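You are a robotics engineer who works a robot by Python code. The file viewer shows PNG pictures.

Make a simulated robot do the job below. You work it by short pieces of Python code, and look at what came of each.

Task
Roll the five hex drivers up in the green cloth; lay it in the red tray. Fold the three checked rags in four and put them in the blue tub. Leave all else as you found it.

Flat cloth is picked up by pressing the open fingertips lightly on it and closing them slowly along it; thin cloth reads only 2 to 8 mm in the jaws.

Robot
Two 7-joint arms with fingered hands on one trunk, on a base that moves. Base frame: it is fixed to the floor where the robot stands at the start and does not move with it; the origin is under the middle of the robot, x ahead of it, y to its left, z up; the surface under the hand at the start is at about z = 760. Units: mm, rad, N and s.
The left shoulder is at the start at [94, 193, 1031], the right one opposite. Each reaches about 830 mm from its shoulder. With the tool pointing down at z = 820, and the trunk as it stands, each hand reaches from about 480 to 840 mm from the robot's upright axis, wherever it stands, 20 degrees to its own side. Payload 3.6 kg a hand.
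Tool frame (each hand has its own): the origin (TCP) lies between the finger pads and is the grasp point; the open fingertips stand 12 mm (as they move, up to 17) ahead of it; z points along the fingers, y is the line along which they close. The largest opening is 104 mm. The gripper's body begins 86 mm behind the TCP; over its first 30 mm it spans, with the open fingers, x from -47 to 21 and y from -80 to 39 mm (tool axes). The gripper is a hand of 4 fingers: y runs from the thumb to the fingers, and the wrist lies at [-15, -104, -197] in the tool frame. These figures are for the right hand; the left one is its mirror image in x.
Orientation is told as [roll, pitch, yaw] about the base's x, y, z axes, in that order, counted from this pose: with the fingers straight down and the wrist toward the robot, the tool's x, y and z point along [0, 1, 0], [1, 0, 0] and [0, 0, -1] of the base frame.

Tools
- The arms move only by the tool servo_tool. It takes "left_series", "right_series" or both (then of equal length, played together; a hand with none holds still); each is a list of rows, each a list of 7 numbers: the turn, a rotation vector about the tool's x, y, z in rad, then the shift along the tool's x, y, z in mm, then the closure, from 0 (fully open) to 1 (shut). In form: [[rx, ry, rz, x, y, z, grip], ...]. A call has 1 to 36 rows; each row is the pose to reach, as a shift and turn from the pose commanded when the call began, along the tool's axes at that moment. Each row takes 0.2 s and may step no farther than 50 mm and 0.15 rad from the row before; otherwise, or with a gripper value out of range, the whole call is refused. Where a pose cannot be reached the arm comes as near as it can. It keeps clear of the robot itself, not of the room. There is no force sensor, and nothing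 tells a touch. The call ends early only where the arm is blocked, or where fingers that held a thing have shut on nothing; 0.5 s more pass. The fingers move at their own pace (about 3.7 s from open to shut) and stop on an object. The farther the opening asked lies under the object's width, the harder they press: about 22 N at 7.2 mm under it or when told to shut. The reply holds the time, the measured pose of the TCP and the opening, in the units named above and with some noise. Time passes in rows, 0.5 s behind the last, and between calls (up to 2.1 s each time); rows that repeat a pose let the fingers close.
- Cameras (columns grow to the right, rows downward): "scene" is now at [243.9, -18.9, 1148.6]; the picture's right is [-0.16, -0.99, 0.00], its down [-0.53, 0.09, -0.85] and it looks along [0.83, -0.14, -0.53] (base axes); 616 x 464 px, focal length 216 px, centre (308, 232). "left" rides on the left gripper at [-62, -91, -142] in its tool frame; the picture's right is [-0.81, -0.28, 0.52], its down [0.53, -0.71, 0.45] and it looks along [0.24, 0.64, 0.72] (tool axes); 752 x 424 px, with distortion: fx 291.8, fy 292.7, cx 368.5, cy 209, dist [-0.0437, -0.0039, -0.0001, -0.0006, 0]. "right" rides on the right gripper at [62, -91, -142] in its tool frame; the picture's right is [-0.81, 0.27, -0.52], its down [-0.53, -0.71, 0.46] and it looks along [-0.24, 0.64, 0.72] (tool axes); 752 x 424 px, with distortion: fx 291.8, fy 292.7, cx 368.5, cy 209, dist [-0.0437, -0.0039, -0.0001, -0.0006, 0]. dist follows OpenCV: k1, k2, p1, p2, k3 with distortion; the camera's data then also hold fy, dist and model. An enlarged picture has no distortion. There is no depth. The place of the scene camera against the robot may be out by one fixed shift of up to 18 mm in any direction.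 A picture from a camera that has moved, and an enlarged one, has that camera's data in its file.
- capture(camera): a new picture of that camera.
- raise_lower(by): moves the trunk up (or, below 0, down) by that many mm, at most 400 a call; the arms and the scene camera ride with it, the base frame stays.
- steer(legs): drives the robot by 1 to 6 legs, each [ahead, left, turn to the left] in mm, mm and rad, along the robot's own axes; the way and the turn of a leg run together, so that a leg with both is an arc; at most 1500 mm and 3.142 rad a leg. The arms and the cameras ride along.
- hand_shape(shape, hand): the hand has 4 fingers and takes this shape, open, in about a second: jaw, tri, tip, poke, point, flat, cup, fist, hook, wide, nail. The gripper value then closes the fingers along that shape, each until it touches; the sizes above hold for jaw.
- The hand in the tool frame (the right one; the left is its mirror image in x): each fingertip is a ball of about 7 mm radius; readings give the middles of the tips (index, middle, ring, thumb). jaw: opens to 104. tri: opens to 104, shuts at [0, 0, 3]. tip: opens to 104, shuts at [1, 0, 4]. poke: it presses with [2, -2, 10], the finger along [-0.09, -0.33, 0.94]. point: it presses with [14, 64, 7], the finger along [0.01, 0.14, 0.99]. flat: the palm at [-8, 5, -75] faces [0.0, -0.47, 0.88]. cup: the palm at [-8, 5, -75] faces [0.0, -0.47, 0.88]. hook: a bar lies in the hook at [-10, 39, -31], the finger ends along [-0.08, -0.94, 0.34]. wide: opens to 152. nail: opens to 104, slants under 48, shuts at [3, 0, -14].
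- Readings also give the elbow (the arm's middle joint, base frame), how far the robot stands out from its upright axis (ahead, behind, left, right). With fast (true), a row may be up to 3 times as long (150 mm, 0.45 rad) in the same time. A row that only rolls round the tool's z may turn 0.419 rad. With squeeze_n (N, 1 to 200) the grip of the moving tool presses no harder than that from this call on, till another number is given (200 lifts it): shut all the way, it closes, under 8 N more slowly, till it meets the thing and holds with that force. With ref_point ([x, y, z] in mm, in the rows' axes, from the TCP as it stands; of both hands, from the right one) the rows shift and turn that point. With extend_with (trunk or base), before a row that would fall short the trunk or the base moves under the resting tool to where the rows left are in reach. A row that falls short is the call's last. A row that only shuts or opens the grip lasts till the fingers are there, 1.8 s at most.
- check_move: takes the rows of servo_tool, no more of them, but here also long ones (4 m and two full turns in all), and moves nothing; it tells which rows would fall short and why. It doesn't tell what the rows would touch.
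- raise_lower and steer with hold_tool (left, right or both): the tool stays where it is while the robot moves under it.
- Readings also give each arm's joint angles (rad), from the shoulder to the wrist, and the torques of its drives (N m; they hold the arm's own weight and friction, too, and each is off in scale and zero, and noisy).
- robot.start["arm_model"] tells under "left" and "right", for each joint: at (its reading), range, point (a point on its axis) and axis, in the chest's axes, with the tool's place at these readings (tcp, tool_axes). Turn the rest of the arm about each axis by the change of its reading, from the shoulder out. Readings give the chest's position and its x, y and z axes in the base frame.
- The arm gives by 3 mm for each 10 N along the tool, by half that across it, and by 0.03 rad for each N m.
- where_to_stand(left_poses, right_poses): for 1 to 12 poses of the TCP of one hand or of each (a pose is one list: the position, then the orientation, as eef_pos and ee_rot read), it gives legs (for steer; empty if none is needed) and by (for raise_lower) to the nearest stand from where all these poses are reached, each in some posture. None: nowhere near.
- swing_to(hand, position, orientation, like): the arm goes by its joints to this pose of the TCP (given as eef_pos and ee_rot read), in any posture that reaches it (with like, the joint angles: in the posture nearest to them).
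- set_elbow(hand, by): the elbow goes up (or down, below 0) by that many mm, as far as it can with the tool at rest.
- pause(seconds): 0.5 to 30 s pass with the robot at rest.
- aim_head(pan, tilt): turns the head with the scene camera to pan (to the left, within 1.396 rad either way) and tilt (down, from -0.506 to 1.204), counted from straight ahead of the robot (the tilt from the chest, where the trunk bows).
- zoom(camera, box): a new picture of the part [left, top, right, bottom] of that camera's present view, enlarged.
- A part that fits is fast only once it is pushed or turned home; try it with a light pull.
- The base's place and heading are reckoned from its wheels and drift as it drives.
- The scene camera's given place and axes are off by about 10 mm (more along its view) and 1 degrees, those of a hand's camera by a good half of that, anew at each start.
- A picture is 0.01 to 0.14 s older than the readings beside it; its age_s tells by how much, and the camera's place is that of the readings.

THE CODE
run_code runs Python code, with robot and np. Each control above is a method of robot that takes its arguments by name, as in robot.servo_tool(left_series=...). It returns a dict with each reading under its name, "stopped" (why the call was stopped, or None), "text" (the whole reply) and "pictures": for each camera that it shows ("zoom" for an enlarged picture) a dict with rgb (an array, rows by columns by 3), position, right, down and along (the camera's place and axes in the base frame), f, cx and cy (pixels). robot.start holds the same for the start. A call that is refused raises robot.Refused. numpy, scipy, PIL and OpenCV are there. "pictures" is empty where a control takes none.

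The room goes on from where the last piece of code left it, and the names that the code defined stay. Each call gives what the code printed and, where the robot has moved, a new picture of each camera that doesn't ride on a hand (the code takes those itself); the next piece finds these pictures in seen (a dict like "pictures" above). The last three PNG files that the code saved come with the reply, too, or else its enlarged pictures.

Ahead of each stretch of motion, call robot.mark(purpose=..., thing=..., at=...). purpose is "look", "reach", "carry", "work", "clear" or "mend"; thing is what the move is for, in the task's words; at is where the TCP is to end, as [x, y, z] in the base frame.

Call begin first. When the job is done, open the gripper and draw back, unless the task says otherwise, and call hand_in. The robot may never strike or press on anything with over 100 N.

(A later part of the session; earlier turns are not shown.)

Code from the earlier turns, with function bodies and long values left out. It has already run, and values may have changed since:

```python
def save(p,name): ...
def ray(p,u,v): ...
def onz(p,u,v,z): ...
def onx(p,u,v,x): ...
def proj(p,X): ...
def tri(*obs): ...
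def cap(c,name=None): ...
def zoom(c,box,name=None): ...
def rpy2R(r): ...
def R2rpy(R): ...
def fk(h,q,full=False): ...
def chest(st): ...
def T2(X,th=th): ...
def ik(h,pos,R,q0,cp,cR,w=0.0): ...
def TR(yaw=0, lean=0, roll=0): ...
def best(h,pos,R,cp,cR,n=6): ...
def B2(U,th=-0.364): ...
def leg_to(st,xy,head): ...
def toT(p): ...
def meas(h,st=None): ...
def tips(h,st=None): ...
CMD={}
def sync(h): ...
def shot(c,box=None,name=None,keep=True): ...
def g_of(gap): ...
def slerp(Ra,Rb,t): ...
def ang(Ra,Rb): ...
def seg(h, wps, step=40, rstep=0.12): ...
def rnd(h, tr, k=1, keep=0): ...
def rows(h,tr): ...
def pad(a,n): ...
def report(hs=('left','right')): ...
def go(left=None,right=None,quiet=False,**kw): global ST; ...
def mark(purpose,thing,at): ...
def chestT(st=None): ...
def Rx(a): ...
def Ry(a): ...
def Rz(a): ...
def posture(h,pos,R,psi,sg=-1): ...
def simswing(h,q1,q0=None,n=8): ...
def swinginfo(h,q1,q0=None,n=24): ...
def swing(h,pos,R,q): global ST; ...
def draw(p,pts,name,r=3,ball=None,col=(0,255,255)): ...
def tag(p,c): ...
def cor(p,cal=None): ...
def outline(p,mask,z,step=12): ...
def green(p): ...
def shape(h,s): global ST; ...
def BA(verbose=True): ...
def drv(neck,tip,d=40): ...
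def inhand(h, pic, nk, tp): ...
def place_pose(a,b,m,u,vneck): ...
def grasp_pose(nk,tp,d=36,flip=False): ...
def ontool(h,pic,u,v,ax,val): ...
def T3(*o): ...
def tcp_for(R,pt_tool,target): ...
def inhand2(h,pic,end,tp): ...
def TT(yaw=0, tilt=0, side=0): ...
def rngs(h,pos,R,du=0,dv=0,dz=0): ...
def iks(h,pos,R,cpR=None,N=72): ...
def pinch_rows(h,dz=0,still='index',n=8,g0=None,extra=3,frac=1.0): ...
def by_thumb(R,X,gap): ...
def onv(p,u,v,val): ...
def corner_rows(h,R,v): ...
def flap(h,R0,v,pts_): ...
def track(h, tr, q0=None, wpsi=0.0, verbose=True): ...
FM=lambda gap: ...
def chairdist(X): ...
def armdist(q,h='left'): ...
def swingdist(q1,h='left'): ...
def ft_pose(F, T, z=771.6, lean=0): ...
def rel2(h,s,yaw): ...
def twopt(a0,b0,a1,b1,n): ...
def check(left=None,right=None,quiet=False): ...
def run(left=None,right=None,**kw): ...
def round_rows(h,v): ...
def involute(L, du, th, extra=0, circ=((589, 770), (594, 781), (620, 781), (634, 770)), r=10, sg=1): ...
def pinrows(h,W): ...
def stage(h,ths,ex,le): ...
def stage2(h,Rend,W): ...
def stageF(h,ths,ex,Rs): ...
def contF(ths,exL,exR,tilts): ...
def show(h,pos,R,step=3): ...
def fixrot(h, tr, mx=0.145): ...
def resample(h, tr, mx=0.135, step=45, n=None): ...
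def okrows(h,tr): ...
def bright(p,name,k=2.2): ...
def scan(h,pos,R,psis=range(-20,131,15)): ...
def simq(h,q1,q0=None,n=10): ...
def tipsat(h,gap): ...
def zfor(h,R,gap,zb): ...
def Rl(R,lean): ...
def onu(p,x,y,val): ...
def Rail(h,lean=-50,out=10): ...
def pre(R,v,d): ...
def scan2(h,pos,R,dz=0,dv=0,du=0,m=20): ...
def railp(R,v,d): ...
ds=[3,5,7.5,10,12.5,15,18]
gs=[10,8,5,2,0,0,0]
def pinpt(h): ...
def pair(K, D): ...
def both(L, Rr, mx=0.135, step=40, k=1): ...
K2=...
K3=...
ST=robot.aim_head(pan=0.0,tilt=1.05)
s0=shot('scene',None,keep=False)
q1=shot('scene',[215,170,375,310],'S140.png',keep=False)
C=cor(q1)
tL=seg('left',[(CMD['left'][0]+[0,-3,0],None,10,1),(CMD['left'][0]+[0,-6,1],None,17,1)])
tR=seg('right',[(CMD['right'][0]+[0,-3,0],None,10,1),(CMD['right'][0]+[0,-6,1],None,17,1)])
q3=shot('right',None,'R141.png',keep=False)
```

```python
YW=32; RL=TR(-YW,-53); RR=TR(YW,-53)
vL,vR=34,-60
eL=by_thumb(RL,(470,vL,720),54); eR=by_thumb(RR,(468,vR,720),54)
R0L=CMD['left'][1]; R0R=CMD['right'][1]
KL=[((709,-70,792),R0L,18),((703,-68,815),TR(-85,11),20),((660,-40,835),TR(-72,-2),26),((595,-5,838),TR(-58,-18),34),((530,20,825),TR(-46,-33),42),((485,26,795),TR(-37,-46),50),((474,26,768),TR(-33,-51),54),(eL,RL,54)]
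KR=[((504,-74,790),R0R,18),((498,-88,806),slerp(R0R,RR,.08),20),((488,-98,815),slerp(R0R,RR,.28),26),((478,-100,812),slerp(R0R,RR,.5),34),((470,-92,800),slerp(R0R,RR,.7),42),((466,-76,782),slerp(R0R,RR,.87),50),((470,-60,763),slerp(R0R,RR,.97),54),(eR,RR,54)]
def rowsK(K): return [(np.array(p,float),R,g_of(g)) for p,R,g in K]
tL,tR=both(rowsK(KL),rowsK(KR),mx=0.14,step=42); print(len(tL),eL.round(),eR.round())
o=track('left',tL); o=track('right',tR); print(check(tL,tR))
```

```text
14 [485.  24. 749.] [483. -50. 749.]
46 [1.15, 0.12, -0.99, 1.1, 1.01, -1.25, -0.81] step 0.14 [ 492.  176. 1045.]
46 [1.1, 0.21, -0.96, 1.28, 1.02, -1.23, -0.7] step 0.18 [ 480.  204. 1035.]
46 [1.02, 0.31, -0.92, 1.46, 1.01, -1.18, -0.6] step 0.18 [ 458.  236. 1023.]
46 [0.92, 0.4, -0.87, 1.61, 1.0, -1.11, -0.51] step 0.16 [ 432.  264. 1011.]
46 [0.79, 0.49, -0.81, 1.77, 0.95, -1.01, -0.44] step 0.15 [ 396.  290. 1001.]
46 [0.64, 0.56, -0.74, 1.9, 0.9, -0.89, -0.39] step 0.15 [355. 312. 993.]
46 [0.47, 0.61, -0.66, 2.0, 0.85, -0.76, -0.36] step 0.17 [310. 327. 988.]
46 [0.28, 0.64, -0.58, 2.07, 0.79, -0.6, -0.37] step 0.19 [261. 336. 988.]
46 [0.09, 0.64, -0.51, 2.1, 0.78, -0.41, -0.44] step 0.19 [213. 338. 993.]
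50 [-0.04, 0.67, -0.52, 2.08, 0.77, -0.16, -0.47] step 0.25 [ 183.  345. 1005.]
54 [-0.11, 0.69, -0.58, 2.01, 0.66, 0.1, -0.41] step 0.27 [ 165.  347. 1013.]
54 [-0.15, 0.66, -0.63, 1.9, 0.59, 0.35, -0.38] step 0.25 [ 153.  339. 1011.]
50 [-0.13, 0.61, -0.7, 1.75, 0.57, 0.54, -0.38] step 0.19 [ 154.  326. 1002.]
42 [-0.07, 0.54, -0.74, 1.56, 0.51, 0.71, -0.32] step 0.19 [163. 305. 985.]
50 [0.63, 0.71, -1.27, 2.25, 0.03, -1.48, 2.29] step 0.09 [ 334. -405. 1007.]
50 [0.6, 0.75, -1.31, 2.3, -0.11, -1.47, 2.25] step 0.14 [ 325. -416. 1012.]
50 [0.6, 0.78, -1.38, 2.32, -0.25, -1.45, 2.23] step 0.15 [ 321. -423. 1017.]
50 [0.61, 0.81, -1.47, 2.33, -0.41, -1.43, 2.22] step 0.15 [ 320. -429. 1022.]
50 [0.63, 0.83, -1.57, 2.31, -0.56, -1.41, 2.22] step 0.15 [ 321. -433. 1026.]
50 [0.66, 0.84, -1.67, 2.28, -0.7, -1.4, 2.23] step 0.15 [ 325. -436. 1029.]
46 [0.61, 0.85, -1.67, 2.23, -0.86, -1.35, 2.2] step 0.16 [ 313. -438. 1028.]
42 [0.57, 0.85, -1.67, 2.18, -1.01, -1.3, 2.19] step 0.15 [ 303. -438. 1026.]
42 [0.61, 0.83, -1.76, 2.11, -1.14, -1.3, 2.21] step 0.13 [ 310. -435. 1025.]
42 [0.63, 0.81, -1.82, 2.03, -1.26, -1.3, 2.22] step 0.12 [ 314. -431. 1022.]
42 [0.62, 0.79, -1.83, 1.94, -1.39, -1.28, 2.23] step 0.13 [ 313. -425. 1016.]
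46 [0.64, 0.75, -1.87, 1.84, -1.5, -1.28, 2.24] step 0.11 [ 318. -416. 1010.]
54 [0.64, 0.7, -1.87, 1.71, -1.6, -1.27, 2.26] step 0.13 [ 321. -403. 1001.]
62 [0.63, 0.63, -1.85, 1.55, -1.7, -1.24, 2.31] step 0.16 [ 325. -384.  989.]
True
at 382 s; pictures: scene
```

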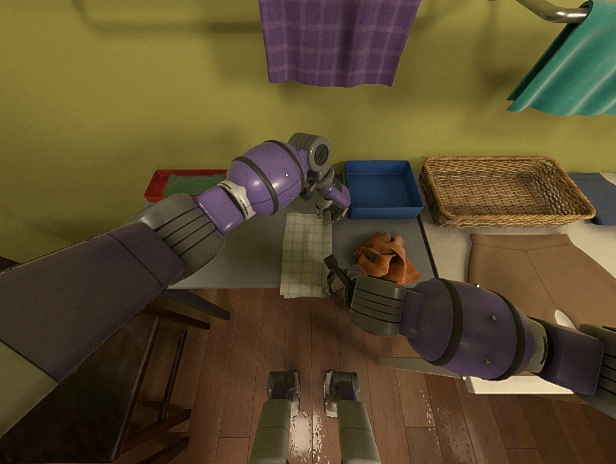

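```python
KR[0]=((503,-69,794),R0R,18); KR[1]=((497,-82,810),slerp(R0R,RR,.08),20)
KL[0]=((709,-67,794),R0L,18)
tL,tR=both(rowsK(KL),rowsK(KR),mx=0.14,step=42,k=0)
tL=seg('left',[KL[0]+(1,)])+tL; tR=seg('right',[KR[0]+(1,)])+tR
print(np.round([t[0] for t in tR[:4]]))
mark('reach','white checked rag',eL)
run(tL,tR)
q2=shot('left',None,'L142.png',keep=False); q3=shot('right',None,'R142.png',keep=False); q1=shot('scene',[235,190,375,320],'S142.png',keep=False)
```

```text
[[503. -69. 794.]
 [500. -76. 802.]
 [495. -85. 811.]
 [492. -91. 813.]]
left [486.1  25.3 749.5] err [0.8 0.9 0.5] rot 0.005 gap 52.9 q [-0.05, 0.56, -0.78, 1.56, 0.56, 0.73, -0.35] elb [168.  309.1 986. ]
right [484.1 -51.1 750.8] err [ 0.8 -0.7  1.8] rot 0.006 gap 53.3 q [0.64, 0.63, -1.85, 1.56, -1.7, -1.24, 2.3] elb [ 325.2 -384.4  990. ]
at 385 s; pictures: scene, L142.png, R142.png, S142.png
```

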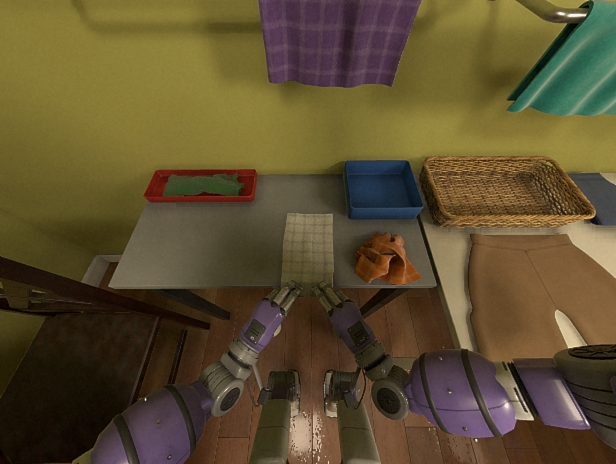

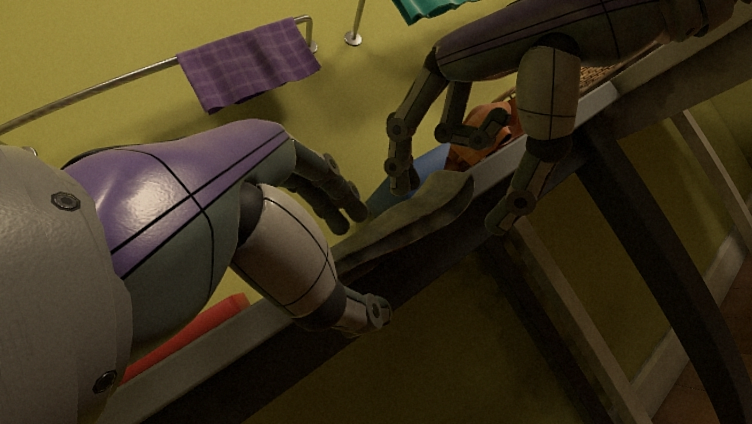

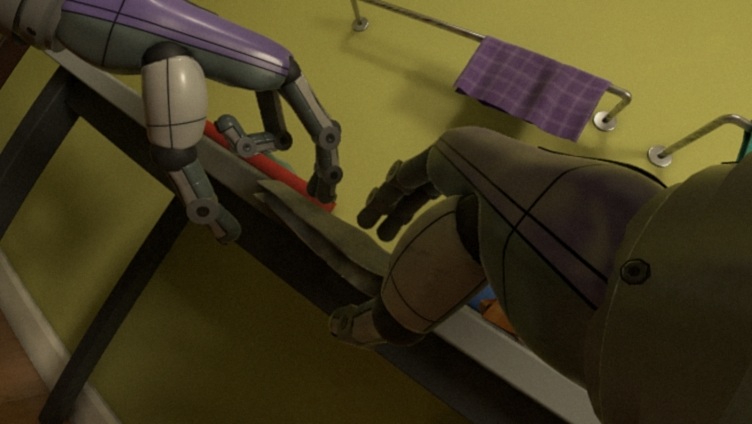

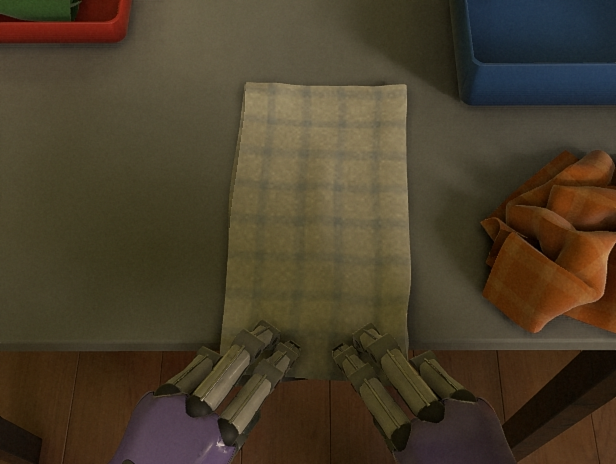

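```python
C=cor(q1)
for a in [(246,83),(407,85),(410,280),(408,345),(221,345),(310,379)]: print(a,onz(C,*a,764).round())
tL=corner_rows('left',RL,35)[:-1]; tR=corner_rows('right',RR,-60)[:-1]
mark('reach','white checked rag',tL[-1][0])
run(tL,tR,squeeze_n=9)
print(ST['left_fingertips'],ST['right_fingertips'])
q2=shot('left',[270,90,570,330],keep=False); q3=shot('right',[170,90,470,330],keep=False); q1=shot('scene',[235,190,375,320],'S143.png',keep=False)
bright(q2,'L143.png'); bright(q3,'R143.png')
```

```text
(246, 83) [731.  49. 764.]
(407, 85) [729. -86. 764.]
(410, 280) [558. -80. 764.]
(408, 345) [511. -76. 764.]
(221, 345) [510.  54. 764.]
(310, 379) [487.  -8. 764.]
left [505.6  34.8 768. ] err [1.1 0.8 2.6] rot 0.005 gap 0.0 q [-0.04, 0.59, -0.74, 1.64, 0.58, 0.66, -0.34] elb [172.6 319.4 991. ]
right [504.4 -60.  768.7] err [-0.1 -0.9  3.3] rot 0.008 gap 0.0 q [0.67, 0.69, -1.82, 1.64, -1.68, -1.19, 2.29] elb [ 332.7 -398.7 1002. ]
[[-10.1, 5.0, 4.8], [8.3, 5.2, 5.6], [25.3, -6.7, -54.6], [1.0, -10.2, 4.7]] [[10.0, 3.5, 3.9], [-8.0, 4.4, 5.5], [-24.7, -6.0, -55.2], [-0.5, -12.3, 5.0]]
at 388 s; pictures: scene, S143.png, L143.png, R143.png
```

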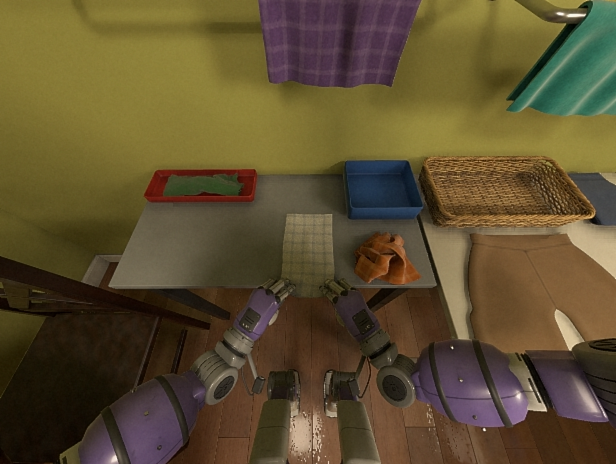

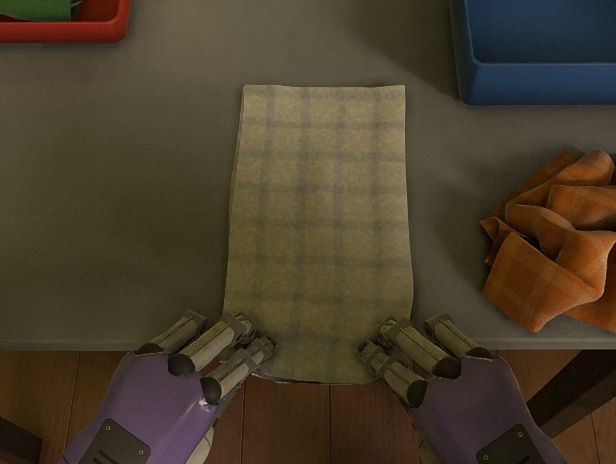

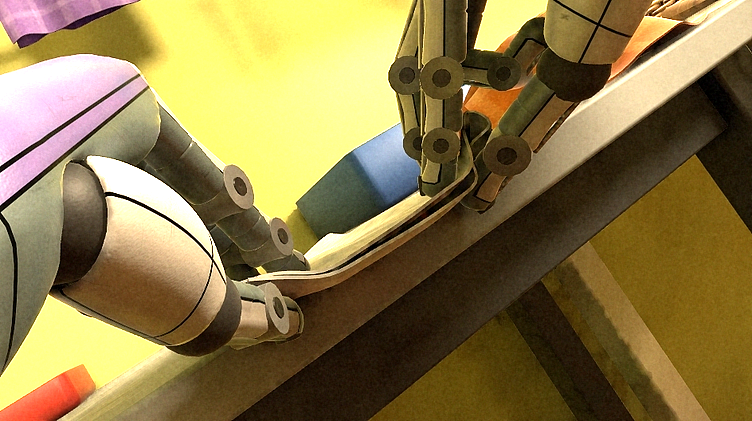

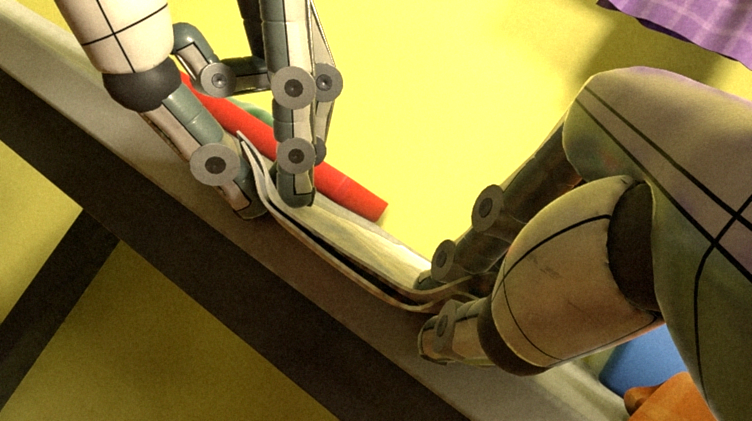

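```python
print(pinpt('left'),pinpt('right'))
def sym(K,D): return pair([(c,0,TT(-y,0,-s)@np.eye(3) if False else Rx(np.radians(-s))@TR(-y,l),Rx(np.radians(s))@TR(y,l)) for c,y,l,s in K],D)
KA=[((508,-12.5,790),32,-52,0),((525,-13,840),32,-47,0),((565,-15,905),32,-39,0),((620,-22,972),32,-31,0),((675,-45,1028),32,-25,0),((708,-115,1056),32,-22,0),((724,-190,1058),32,-20,0),((731,-224,1044),32,-19,0),((733,-227,1005),32,-18,0)]
tL,tR=both(*sym(KA,95),step=34); print(len(tL))
o=track('left',tL); o=track('right',tR[::2]); print(check(tL,tR))
```

```text
[506.6  32.8 761.1] [506.6 -57.8 761.1]
17
54 [-0.09, 0.64, -0.69, 1.8, 0.69, 0.54, -0.44] step 0.17 [ 164.  334. 1003.]
46 [-0.19, 0.61, -0.53, 1.98, 0.69, 0.31, -0.47] step 0.23 [ 142.  328. 1009.]
38 [-0.23, 0.55, -0.41, 2.13, 0.98, 0.07, -0.77] step 0.3 [ 130.  315. 1006.]
22 [-0.25, 0.35, -0.23, 2.25, 0.81, -0.27, -0.67] step 0.35 [112. 263. 989.]
14 [-0.18, 0.25, -0.17, 2.35, 0.65, -0.54, -0.52] step 0.27 [128. 233. 972.]
10 [-0.06, 0.19, -0.15, 2.4, 0.54, -0.77, -0.4] step 0.23 [161. 216. 955.]
6 [0.09, 0.12, -0.14, 2.43, 0.47, -1.0, -0.33] step 0.23 [204. 195. 942.]
6 [0.26, 0.11, -0.18, 2.42, 0.41, -1.18, -0.23] step 0.18 [256. 190. 937.]
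6 [0.42, 0.08, -0.21, 2.38, 0.37, -1.33, -0.16] step 0.16 [306. 181. 941.]
6 [0.56, 0.05, -0.26, 2.31, 0.33, -1.44, -0.11] step 0.14 [350. 169. 951.]
6 [0.67, 0.0, -0.32, 2.24, 0.27, -1.49, -0.06] step 0.1 [380. 153. 962.]
6 [0.75, -0.05, -0.38, 2.16, 0.21, -1.51, -0.02] step 0.08 [402. 135. 974.]
6 [0.81, -0.11, -0.44, 2.07, 0.15, -1.51, 0.02] step 0.09 [417. 115. 986.]
6 [0.86, -0.17, -0.49, 1.97, 0.1, -1.49, 0.05] step 0.1 [426.  96. 996.]
6 [0.89, -0.22, -0.54, 1.87, 0.05, -1.46, 0.09] step 0.1 [ 431.   79. 1005.]
6 [0.89, -0.25, -0.57, 1.78, 0.02, -1.4, 0.11] step 0.09 [ 430.   70. 1007.]
6 [0.86, -0.24, -0.59, 1.72, 0.0, -1.32, 0.12] step 0.08 [ 423.   71. 1001.]
78 [0.73, 0.76, -1.84, 1.8, -1.6, -1.15, 2.19] step 0.16 [ 340. -417. 1018.]
82 [0.88, 0.88, -1.83, 2.12, -1.28, -1.04, 1.93] step 0.32 [ 361. -446. 1056.]
86 [1.11, 0.94, -1.81, 2.34, -0.84, -0.99, 1.69] step 0.44 [ 392. -460. 1096.]
90 [1.4, 0.97, -1.79, 2.42, -0.37, -0.97, 1.54] step 0.47 [ 425. -465. 1146.]
94 [1.7, 1.0, -1.78, 2.38, 0.07, -0.87, 1.42] step 0.43 [ 442. -470. 1202.]
98 [1.95, 1.07, -1.86, 2.29, 0.4, -0.69, 1.25] step 0.33 [ 428. -484. 1247.]
98 [2.05, 1.2, -1.88, 2.18, 0.76, -0.54, 0.9] step 0.36 [ 394. -504. 1259.]
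98 [2.08, 1.29, -1.91, 2.04, 1.15, -0.44, 0.45] step 0.45 [ 366. -516. 1259.]
102 [2.02, 1.29, -1.97, 1.93, 1.26, -0.33, 0.27] step 0.18 [ 369. -515. 1250.]
True
at 388 s; pictures: scene
```

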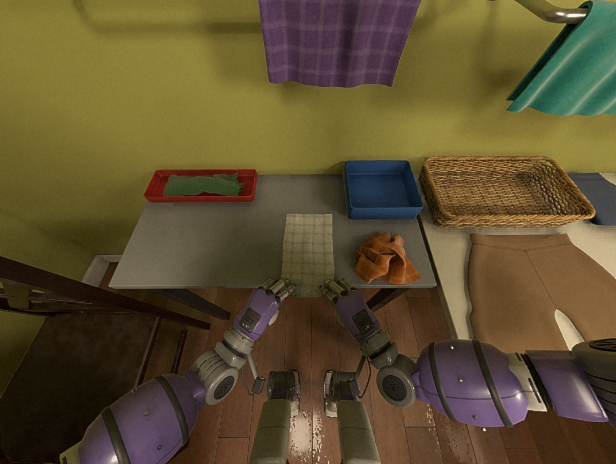

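```python
tL,tR=both(*sym(KA,92),step=30)
mark('carry','white checked rag',(733,-181,1005))
run(tL,tR)
q2=shot('left',None,'L144.png',keep=False); q3=shot('right',None,'R144.png',keep=False)
```

```text
left [ 733.9 -182.  1014.3] err [ 0.5 -0.8  4.4] rot 0.005 gap 0.0 q [1.14, 0.03, -0.94, 1.72, 0.22, -1.28, 0.56] elb [ 490.   149.2 1042. ]
right [ 732.5 -272.4 1013.3] err [-1.   0.4  3.4] rot 0.002 gap 0.0 q [1.9, 1.3, -1.82, 1.94, 1.26, -0.38, 0.24] elb [ 365.  -516.9 1240. ]
at 393 s; pictures: scene, L144.png, R144.png
```

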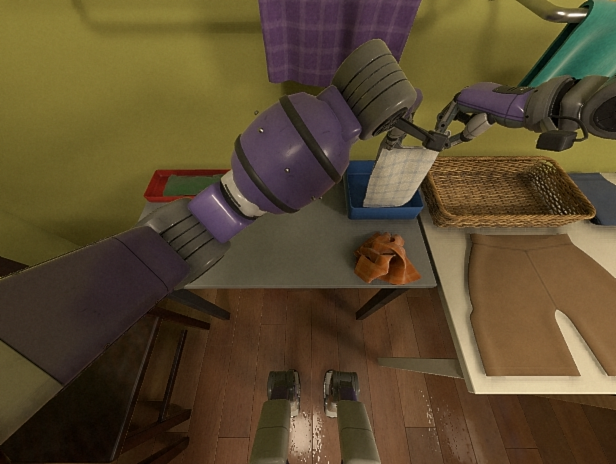

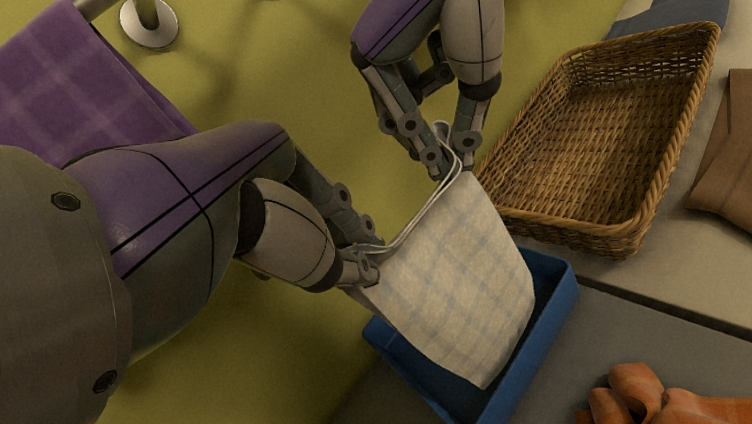

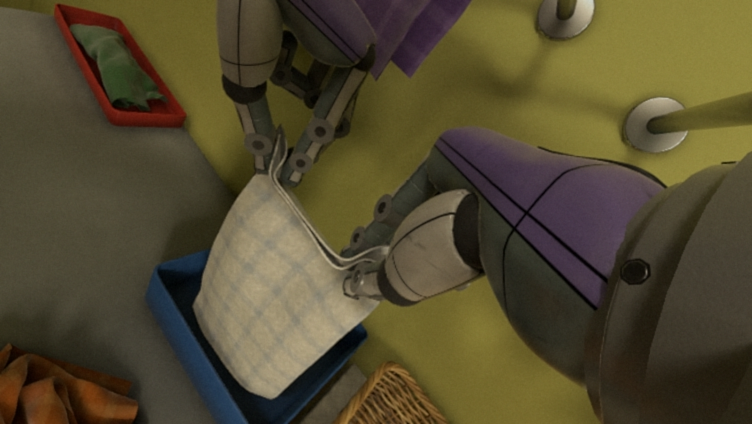

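```python
z1=shot('scene',[335,140,445,225],'S145.png',keep=False)
print('BL',T3((q2,483,389),(q3,195,310)),'BR',T3((q2,535,300),(q3,272,399)))
print('tub near-left rim',T3((q3,147,293),(z1,70,372)) if False else onz(cor(q3),147,293,820).round(),'near-right rim',onz(cor(q2),578,288,820).round(),onz(cor(q2),568,262,820).round())
```

```text
BL (array([ 741.6, -174.6,  778.8]), [0.2, 0.2]) BR (array([ 768.4, -302. ,  745.8]), [7.8, 7.8])
tub near-left rim [ 695. -154.  820.] near-right rim [ 697. -302.  820.] [ 716. -326.  820.]
at 393 s; pictures: S145.png
```

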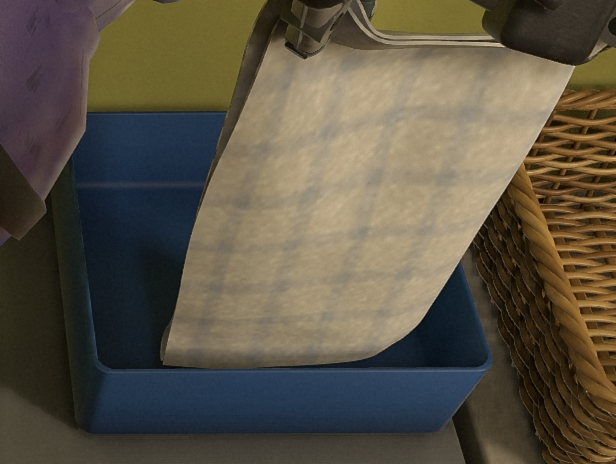

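```python
KB=[((727,-222,999),27,-18,0),((738,-221,986),24,-18,0),((762,-221,968),22,-18,0),((796,-221,937),22,-18,0),((828,-221,905),22,-18,0),((846,-221,884),22,-18,0)]
tL,tR=both(*sym(KB,95),step=20,mx=0.1)
mark('work','white checked rag',tL[-1][0])
run(tL,tR)
q2=shot('left',None,'L146.png',keep=False); q3=shot('right',None,'R146.png',keep=False); z1=shot('scene',[335,140,445,225],'S146.png',keep=False)
```

```text
left [ 846.8 -176.4  893.2] err [ 0.3 -2.7  4.3] rot 0.006 gap 0.0 q [1.3, -0.07, -1.18, 0.97, 0.16, -0.76, 0.85] elb [ 513.   114.1 1079. ]
right [ 846.9 -268.2  893.1] err [0.4 0.1 4.2] rot 0.005 gap 0.0 q [1.63, 0.87, -1.8, 1.35, 0.8, -0.18, 0.75] elb [ 466.6 -444.  1180. ]
at 396 s; pictures: scene, L146.png, R146.png, S146.png
```

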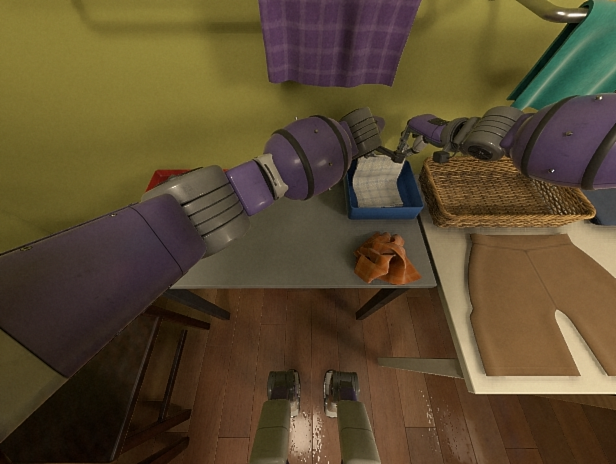

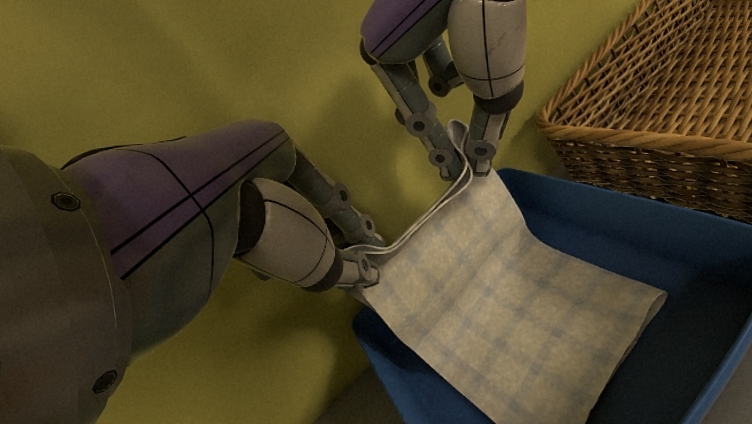

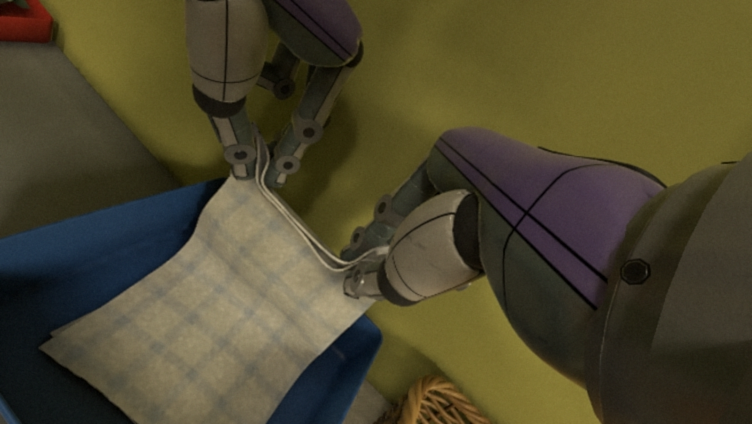

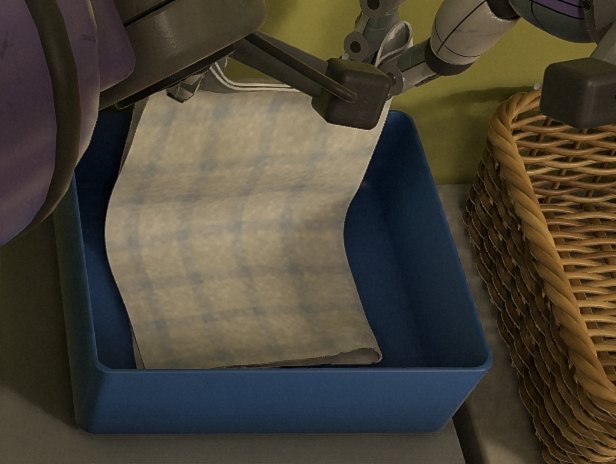

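```python
print('R',T3((q2,666,293),(z1,380,355)),'L',onz(cor(q3),40,347,768).round(),onz(cor(q3),52,333,766).round(),'mid',onz(cor(q2),610,378,768).round(),onz(cor(q3),135,423,768).round())
print('side L',onz(cor(z1),105,240,775).round(),'side R',onz(cor(z1),345,235,778).round())
print('top corners',T3((q2,455,121),(z1,405,22)),pinpt('left'),pinpt('right'))
```

```text
R (array([ 757.3, -298.6,  769.9]), [0.2, 0.2]) L [ 742. -170.  768.] [ 750. -165.  766.] mid [ 753. -234.  768.] [ 754. -237.  768.]
side L [ 836. -154.  775.] side R [ 837. -292.  778.]
top corners (array([ 843.9, -274.2,  917.3]), [1.0, 1.0]) [ 846.  -173.5  884. ] [ 846.  -268.5  884. ]
at 396 s; pictures: none, as the robot has not moved
```

```python
def sym2(K,D): return pair([(c,a,Rx(np.radians(-s))@TR(-y-a,l),Rx(np.radians(s))@TR(y-a,l)) for c,a,y,l,s in K],D)
KC=[((845,-221,864),0,22,-17,0),((828,-224,841),-1,22,-14,0),((803,-228,818),-3,22,-10,0),((782,-232,800),-4,22,-7,0),((771,-233,789),-5,22,-5,0)]
tL,tR=both(*sym2(KC,95),step=18,mx=0.1)
mark('work','white checked rag',tL[-1][0])
o=track('right',tR[::2]); 
run(tL,tR)
q2=shot('left',None,'L147.png',keep=False); q3=shot('right',None,'R147.png',keep=False); z1=shot('scene',[335,140,445,225],'S147.png',keep=False)
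```

```text
106 [1.61, 0.85, -1.82, 1.31, 0.78, -0.16, 0.77] step 0.04 [ 471. -438. 1173.]
110 [1.62, 0.83, -1.9, 1.28, 0.84, -0.13, 0.74] step 0.08 [ 474. -434. 1172.]
118 [1.69, 0.81, -2.08, 1.29, 0.81, -0.08, 0.85] step 0.18 [ 481. -431. 1182.]
122 [1.7, 0.8, -2.16, 1.3, 0.83, -0.07, 0.84] step 0.08 [ 482. -430. 1183.]
left [ 768.9 -189.1  797.4] err [ 0.5 -3.   3.7] rot 0.007 gap 0.0 q [1.29, -0.14, -1.49, 0.88, 0.31, -0.86, 1.11] elb [ 504.4   91.6 1073. ]
right [ 777.2 -279.4  797.6] err [0.6 0.2 3.9] rot 0.005 gap 0.0 q [1.7, 0.8, -2.18, 1.31, 0.99, -0.08, 0.68] elb [ 481.5 -429.7 1184. ]
at 399 s; pictures: scene, L147.png, R147.png, S147.png
```

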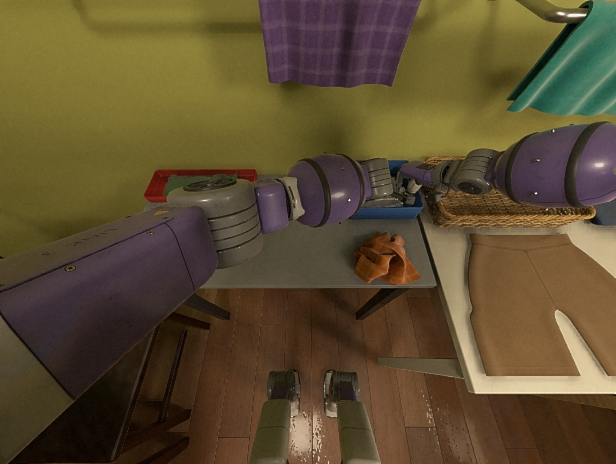

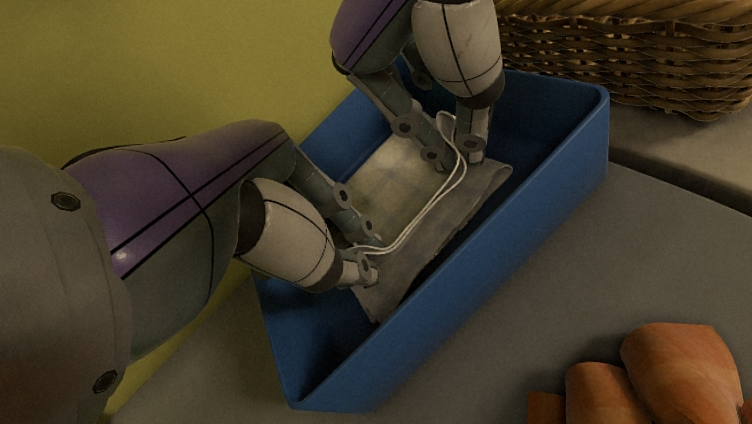

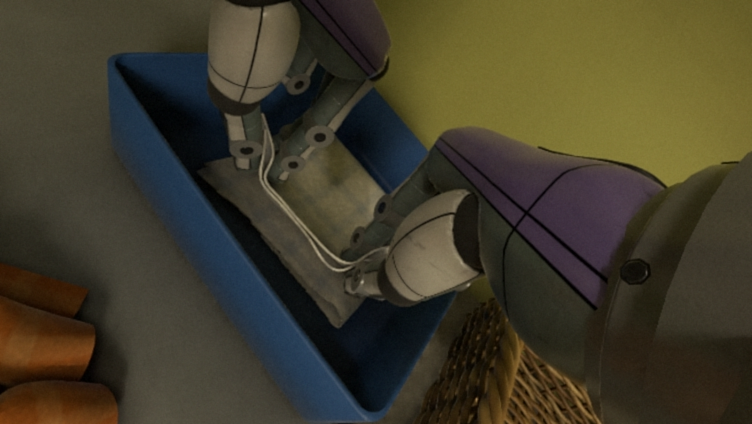

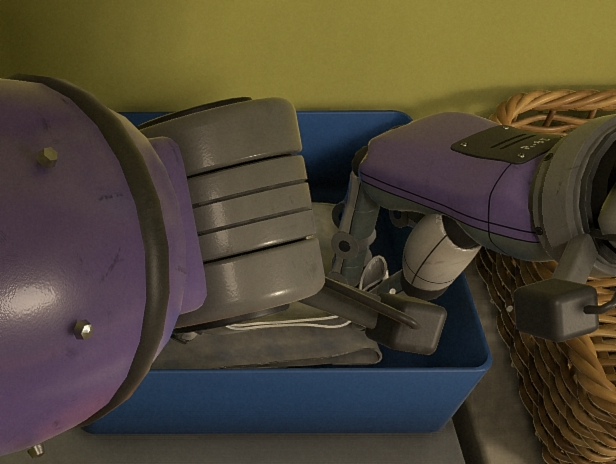

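```python
d=np.array([-1,0,-8.])
tL=seg('left',[(CMD['left'][0]+d,None,None,1),(None,None,9,1),(None,None,17,1)]); tR=seg('right',[(CMD['right'][0]+d,None,None,1),(None,None,9,1),(None,None,17,1)])
mark('clear','white checked rag',tL[-1][0])
run(tL,tR); print(ST['left_fingertips'],ST['right_fingertips'])
q2=shot('left',[230,60,630,424],keep=False); q3=shot('right',[90,30,490,424],keep=False); bright(q2,'L148.png',1.6); bright(q3,'R148.png',1.6)
```

```text
left [ 767.9 -185.4  786.2] err [0.5 0.8 0.5] rot 0.002 gap 16.3 q [1.28, -0.14, -1.5, 0.85, 0.31, -0.83, 1.1] elb [ 501.1   89.2 1070. ]
right [ 775.6 -280.1  788.5] err [-0.  -0.6  2.8] rot 0.004 gap 15.5 q [1.67, 0.79, -2.16, 1.29, 0.98, -0.08, 0.68] elb [ 480.8 -427.9 1177. ]
[[-8.1, 15.6, 4.2], [7.7, 15.4, 3.3], [25.2, -7.0, -54.9], [-0.2, -16.4, 2.9]] [[8.8, 15.2, 4.1], [-8.3, 16.2, 3.9], [-24.7, -7.0, -55.3], [-0.4, -16.0, 3.8]]
at 400 s; pictures: scene, L148.png, R148.png
```

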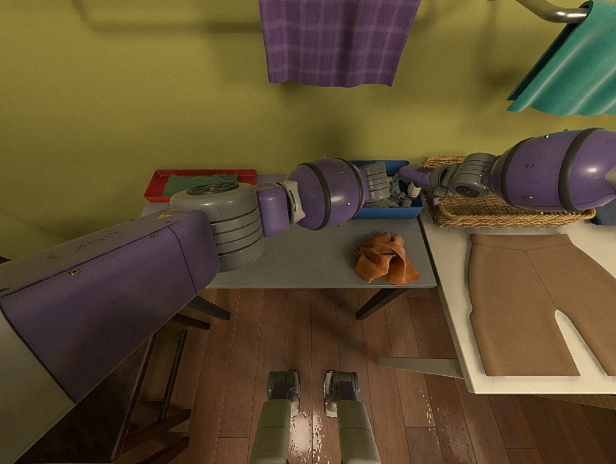

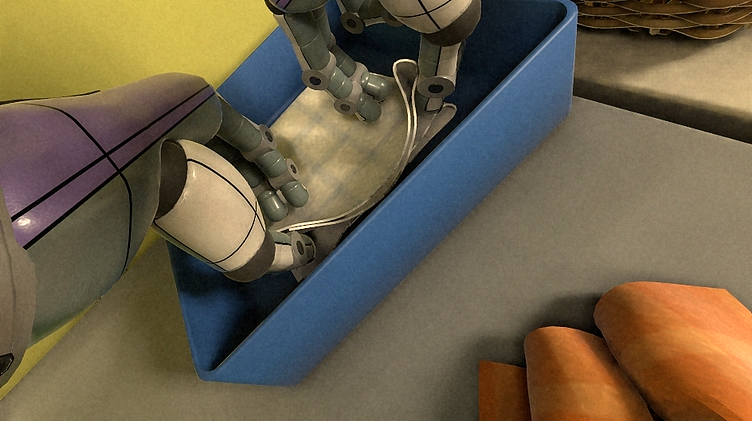

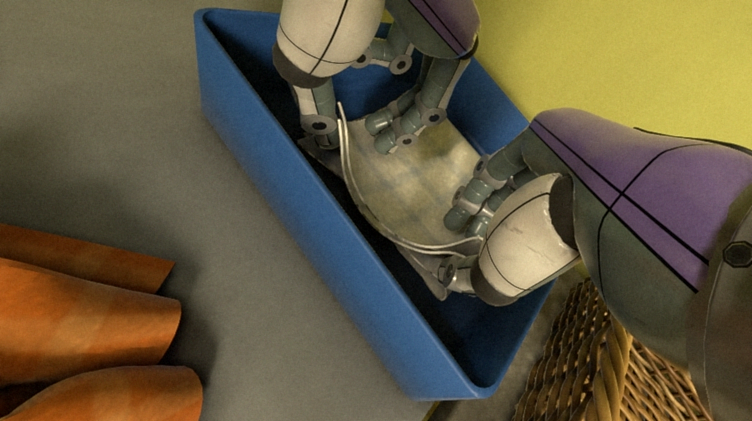

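```python
pl,Rl0=CMD['left']; pr,Rr0=CMD['right']
KL=[(pl+[-6,1,8],Rl0,18),(pl+[-10,3,22],Rl0,19),(pl+[-16,10,48],TR(-17,-9),21),(pl+[-35,35,95],TR(-14,-17),25),(pl+[-60,70,150],TR(-11,-25),29)]
KR=[(pr+[-6,-1,8],Rr0,18),(pr+[-10,-3,22],Rr0,19),(pr+[-16,-3,48],TR(25,-6),21),(pr+[-35,8,95],TR(20,-10),25),(pr+[-62,28,150],TR(14,-18),29)]
tL=seg('left',[k+(1,) for k in KL]); tR=seg('right',[k+(1,) for k in KR]); tL=fixrot('left',tL); tR=fixrot('right',tR)
o=track('right',tR)
run(tL,tR)
q2=shot('left',None,keep=False); q3=shot('right',None,keep=False); bright(q2,'L149.png',1.5); bright(q3,'R149.png',1.5); z1=shot('scene',[335,140,445,225],'S149.png',keep=False)
```

```text
122 [1.68, 0.82, -2.15, 1.33, 0.93, -0.09, 0.72] step 0.05 [ 476. -434. 1180.]
122 [1.73, 0.85, -2.18, 1.39, 0.89, -0.11, 0.76] step 0.06 [ 472. -442. 1192.]
114 [1.7, 0.95, -2.02, 1.51, 0.85, -0.24, 0.74] step 0.15 [ 450. -462. 1192.]
106 [1.6, 1.04, -1.83, 1.65, 0.71, -0.36, 0.82] step 0.19 [ 426. -478. 1185.]
102 [1.55, 1.1, -1.73, 1.78, 0.58, -0.46, 0.93] step 0.13 [ 409. -488. 1185.]
98 [1.45, 1.17, -1.6, 1.93, 0.4, -0.57, 1.1] step 0.19 [ 389. -499. 1182.]
98 [1.49, 1.21, -1.63, 2.08, 0.22, -0.67, 1.3] step 0.2 [ 378. -505. 1191.]
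left [ 707.7 -115.5  936. ] err [0.3 0.6 0.3] rot 0.004 gap 28.5 q [1.29, 0.28, -1.51, 1.87, -0.09, -1.41, 1.42] elb [ 505.6  220.5 1071. ]
right [ 712.3 -251.7  937.9] err [-1.3 -0.1  2.2] rot 0.006 gap 27.8 q [1.48, 1.22, -1.61, 2.09, 0.22, -0.68, 1.29] elb [ 375.9 -506.4 1191. ]
at 403 s; pictures: scene, L149.png, R149.png, S149.png
```

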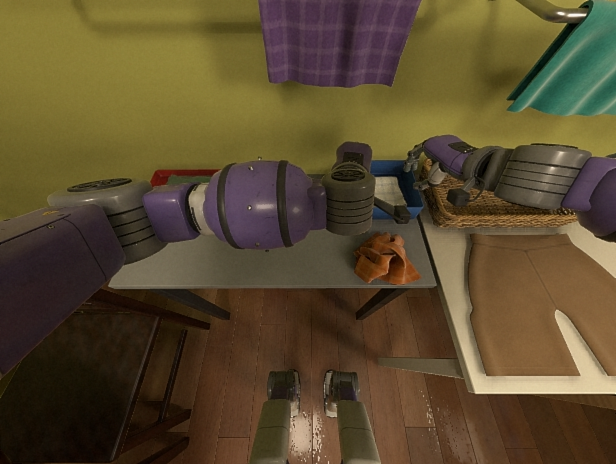

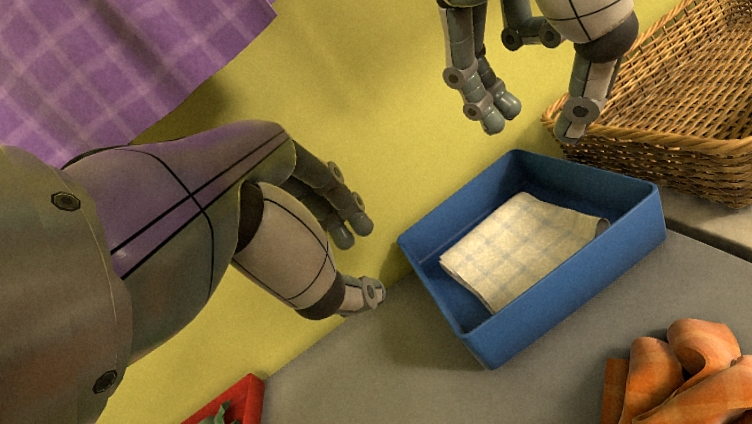

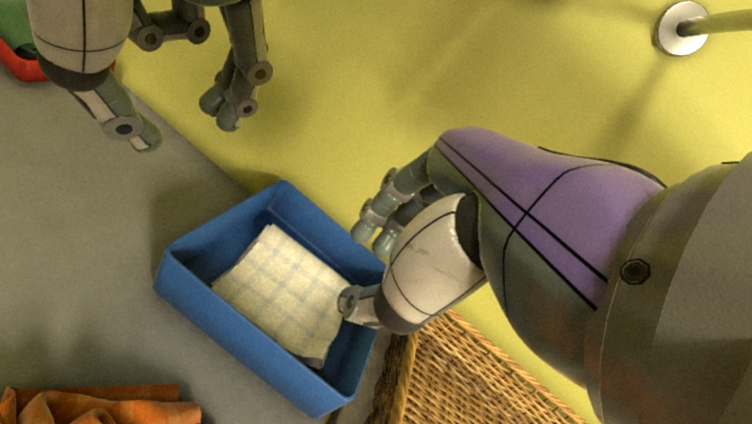

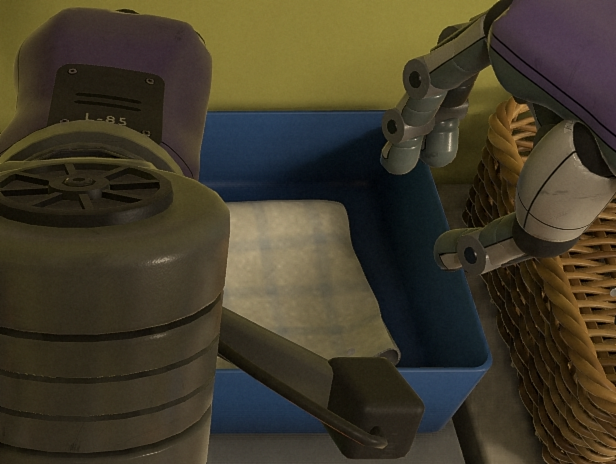

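```python
RaL=Rail('left',-48,14); RaR=Rail('right',-48,8)
def preP(R,v,d): return railp(R,v,d)
KL=[((700,-60,1020),slerp(CMD['left'][1],RaL,.35),32),((700,0,1120),slerp(CMD['left'][1],RaL,.7),36),((716,38,1205),RaL,38),((740,50,1250),RaL,38),(railp(RaL,52,66),RaL,38)]
KR=[((704,-225,1020),slerp(CMD['right'][1],RaR,.35),32),((703,-195,1120),slerp(CMD['right'][1],RaR,.7),36),((716,-178,1205),RaR,38),((740,-174,1250),RaR,38),(railp(RaR,-171,66),RaR,38)]
tL,tR=both(rowsK(KL),rowsK(KR),step=45); print(len(tL))
o=track('left',tL[::2]+tL[-1:]); o=track('right',tR[::2]+tR[-1:])
mark('reach','purple checked rag',tL[-1][0])
run(tL,tR)
q2=shot('left',None,'L150.png',keep=False); q3=shot('right',None,'R150.png',keep=False)
```

```text
9
66 [1.29, 0.37, -1.47, 2.01, -0.13, -1.45, 1.41] step 0.14 [ 501.  248. 1076.]
70 [1.37, 0.54, -1.42, 2.24, -0.13, -1.48, 1.43] step 0.23 [ 498.  298. 1105.]
74 [1.47, 0.7, -1.34, 2.4, -0.05, -1.47, 1.46] step 0.16 [ 488.  342. 1144.]
74 [1.53, 0.82, -1.18, 2.44, 0.05, -1.39, 1.44] step 0.16 [ 474.  372. 1172.]
74 [1.69, 0.85, -1.1, 2.28, 0.27, -1.26, 1.37] step 0.22 [ 477.  379. 1211.]
74 [1.69, 0.85, -1.1, 2.28, 0.27, -1.26, 1.37] step 0.0 [ 477.  379. 1211.]
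94 [1.4, 1.24, -1.48, 2.19, 0.17, -0.76, 1.33] step 0.13 [ 367. -510. 1188.]
90 [1.41, 1.26, -1.38, 2.36, 0.09, -0.92, 1.43] step 0.17 [ 364. -512. 1195.]
86 [1.5, 1.22, -1.32, 2.47, 0.1, -1.09, 1.47] step 0.17 [ 380. -507. 1203.]
82 [1.61, 1.14, -1.24, 2.48, 0.13, -1.23, 1.48] step 0.14 [ 408. -495. 1211.]
78 [1.75, 1.01, -1.16, 2.31, 0.31, -1.22, 1.35] step 0.18 [ 443. -473. 1230.]
78 [1.75, 1.01, -1.16, 2.31, 0.31, -1.22, 1.35] step 0.0 [ 443. -473. 1230.]
left [ 759.6   52.7 1256.1] err [ 0.2 -0.2 -0.1] rot 0.007 gap 37.7 q [1.67, 0.84, -1.07, 2.28, 0.28, -1.26, 1.34] elb [ 478.1  376.9 1205. ]
right [ 757.9 -170.8 1257.7] err [-1.5  0.7  1.4] rot 0.007 gap 35.9 q [1.87, 1.03, -1.27, 2.31, 0.32, -1.22, 1.41] elb [ 441.4 -476.  1247. ]
at 406 s; pictures: scene, L150.png, R150.png
```

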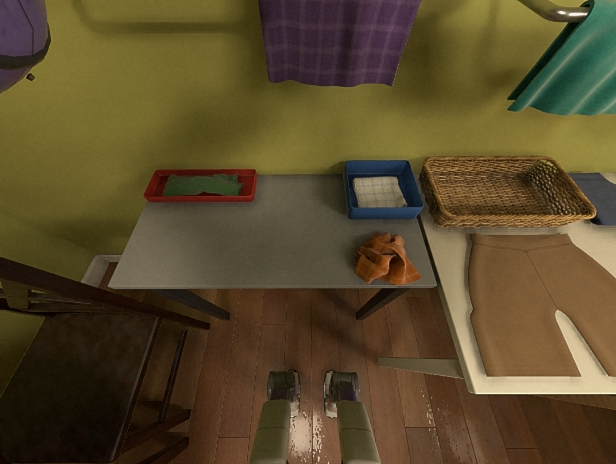

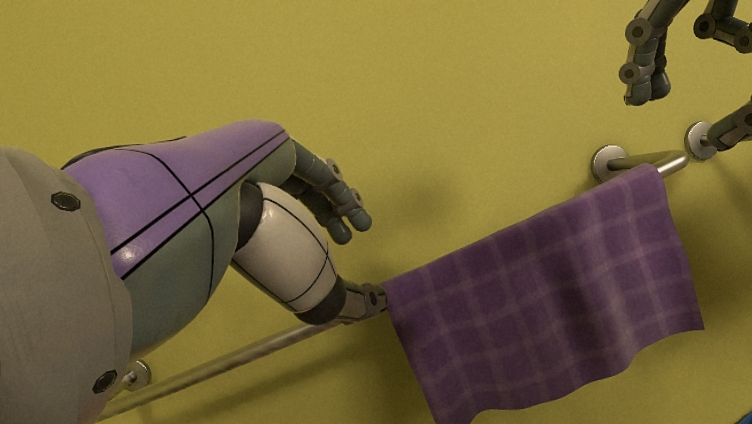

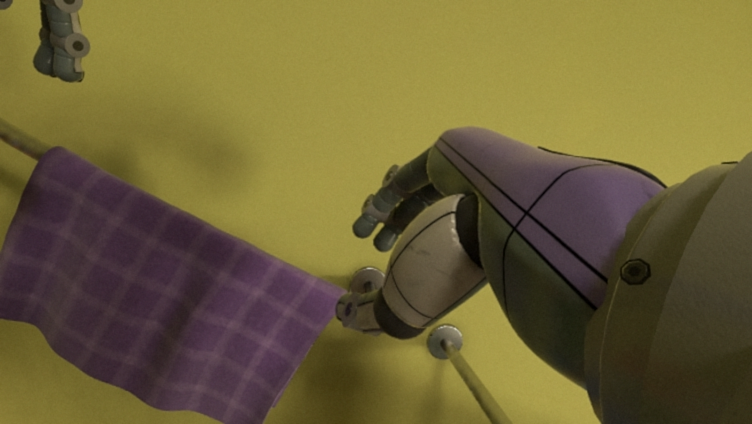

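```python
print('top L',T3((q2,383,284),(q3,56,148)),'top R',T3((q2,650,164),(q3,346,290)))
s0=shot('scene',None,keep=False)
print('front R',T3((q2,704,329),(s0,391,86)),'front L',onu(s0,268,82,800).round())
for u in (820,825,830): print('back R',onu(q3,274,406,u).round())
so=shot('scene',[340,220,440,295],keep=False); bright(so,'S151.png',1.8)
st=shot('scene',[335,150,435,225],keep=False); bright(st,'S152.png',1.4)
```

```text
top L (array([ 807.6,   51.3, 1220.4]), [0.4, 0.4]) top R (array([ 807.9, -177. , 1222. ]), [1.9, 1.9])
front R (array([ 796.9, -167.9, 1081.2]), [0.1, 0.1]) front L [ 800.   59. 1087.]
back R [ 820. -174. 1104.]
back R [ 825. -174. 1100.]
back R [ 830. -175. 1096.]
at 406 s; pictures: S151.png, S152.png
```

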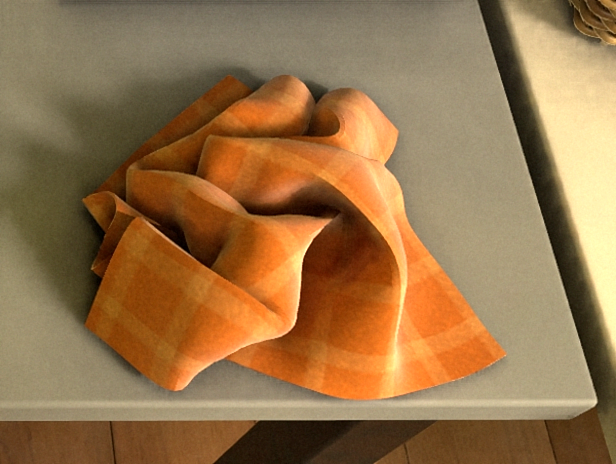

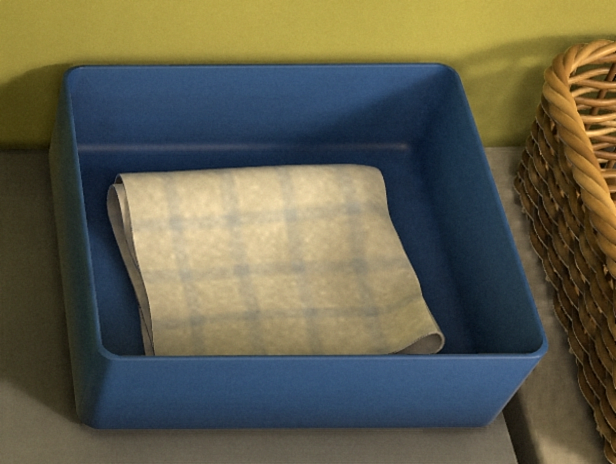

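```python
RaL=Rail('left',-51,12); RaR=Rail('right',-51,8)
tL=seg('left',[(railp(RaL,44,40),RaL,38,1),(railp(RaL,37,16),RaL,38,1),(railp(RaL,35,1),RaL,37,1),(None,None,30,1),(None,None,23,1),(None,None,17,1),(None,None,13,1)])
tR=seg('right',[(railp(RaR,-166,40),RaR,38,1),(railp(RaR,-162,16),RaR,38,1),(railp(RaR,-161,1),RaR,37,1),(None,None,30,1),(None,None,23,1),(None,None,17,1),(None,None,13,1)])
mark('reach','purple checked rag',tL[-1][0])
if run(tL,tR,squeeze_n=6):
    print(tips('left').round(1),tips('right').round(1))
    if 11<ST['left_finger_gap']<20 and 11<ST['right_finger_gap']<20:
        tL=seg('left',[(railp(RaL,35,d),None,g,1) for d,g in zip(ds,gs)]); tR=seg('right',[(railp(RaR,-161,d),None,g,1) for d,g in zip(ds,gs)])
        print(ds,gs)
        run(tL,tR,squeeze_n=9)
print(ST['left_fingertips'],ST['right_fingertips'])
q2=shot('left',[280,130,752,400],'L153.png',keep=False); q3=shot('right',[0,100,480,380],'R153.png',keep=False)
```

```text
left [ 807.1   35.4 1213.8] err [-0.5 -0.3  1.2] rot 0.006 gap 15.5 q [1.58, 0.74, -1.16, 2.11, 0.02, -1.17, 1.38] elb [ 494.4  351.  1176. ]
right [ 805.3 -160.1 1215.4] err [-2.3  1.4  2.8] rot 0.007 gap 13.7 q [1.73, 0.94, -1.32, 2.16, 0.07, -1.1, 1.48] elb [ 460.3 -458.2 1216. ]
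[[ 816.7   26.5 1224.1]
 [ 821.2   41.9 1222.2]
 [ 758.8   72.2 1244.9]
 [ 799.9   34.3 1200.6]] [[ 815.1 -150.7 1224. ]
 [ 818.6 -168.2 1223.6]
 [ 755.7 -193.9 1250.8]
 [ 799.8 -159.7 1205.8]]
[3, 5, 7.5, 10, 12.5, 15, 18] [10, 8, 5, 2, 0, 0, 0]
left [ 795.    35.8 1224. ] err [0.7 0.1 0.7] rot 0.006 gap 10.4 q [1.59, 0.74, -1.14, 2.16, 0.05, -1.21, 1.37] elb [ 493.4  353.8 1180. ]
right [ 793.7 -160.2 1226. ] err [-0.7  1.2  2.7] rot 0.007 gap 7.8 q [1.74, 0.96, -1.3, 2.2, 0.11, -1.14, 1.46] elb [ 457.2 -461.4 1221. ]
[[-7.0, 10.4, 3.4], [7.7, 11.3, 3.4], [24.8, -3.6, -65.2], [-0.6, -5.4, 1.1]] [[9.2, 9.8, 4.8], [-8.9, 9.0, 3.4], [-25.3, -3.8, -64.8], [1.4, -5.4, 0.7]]
at 413 s; pictures: scene, L153.png, R153.png
```

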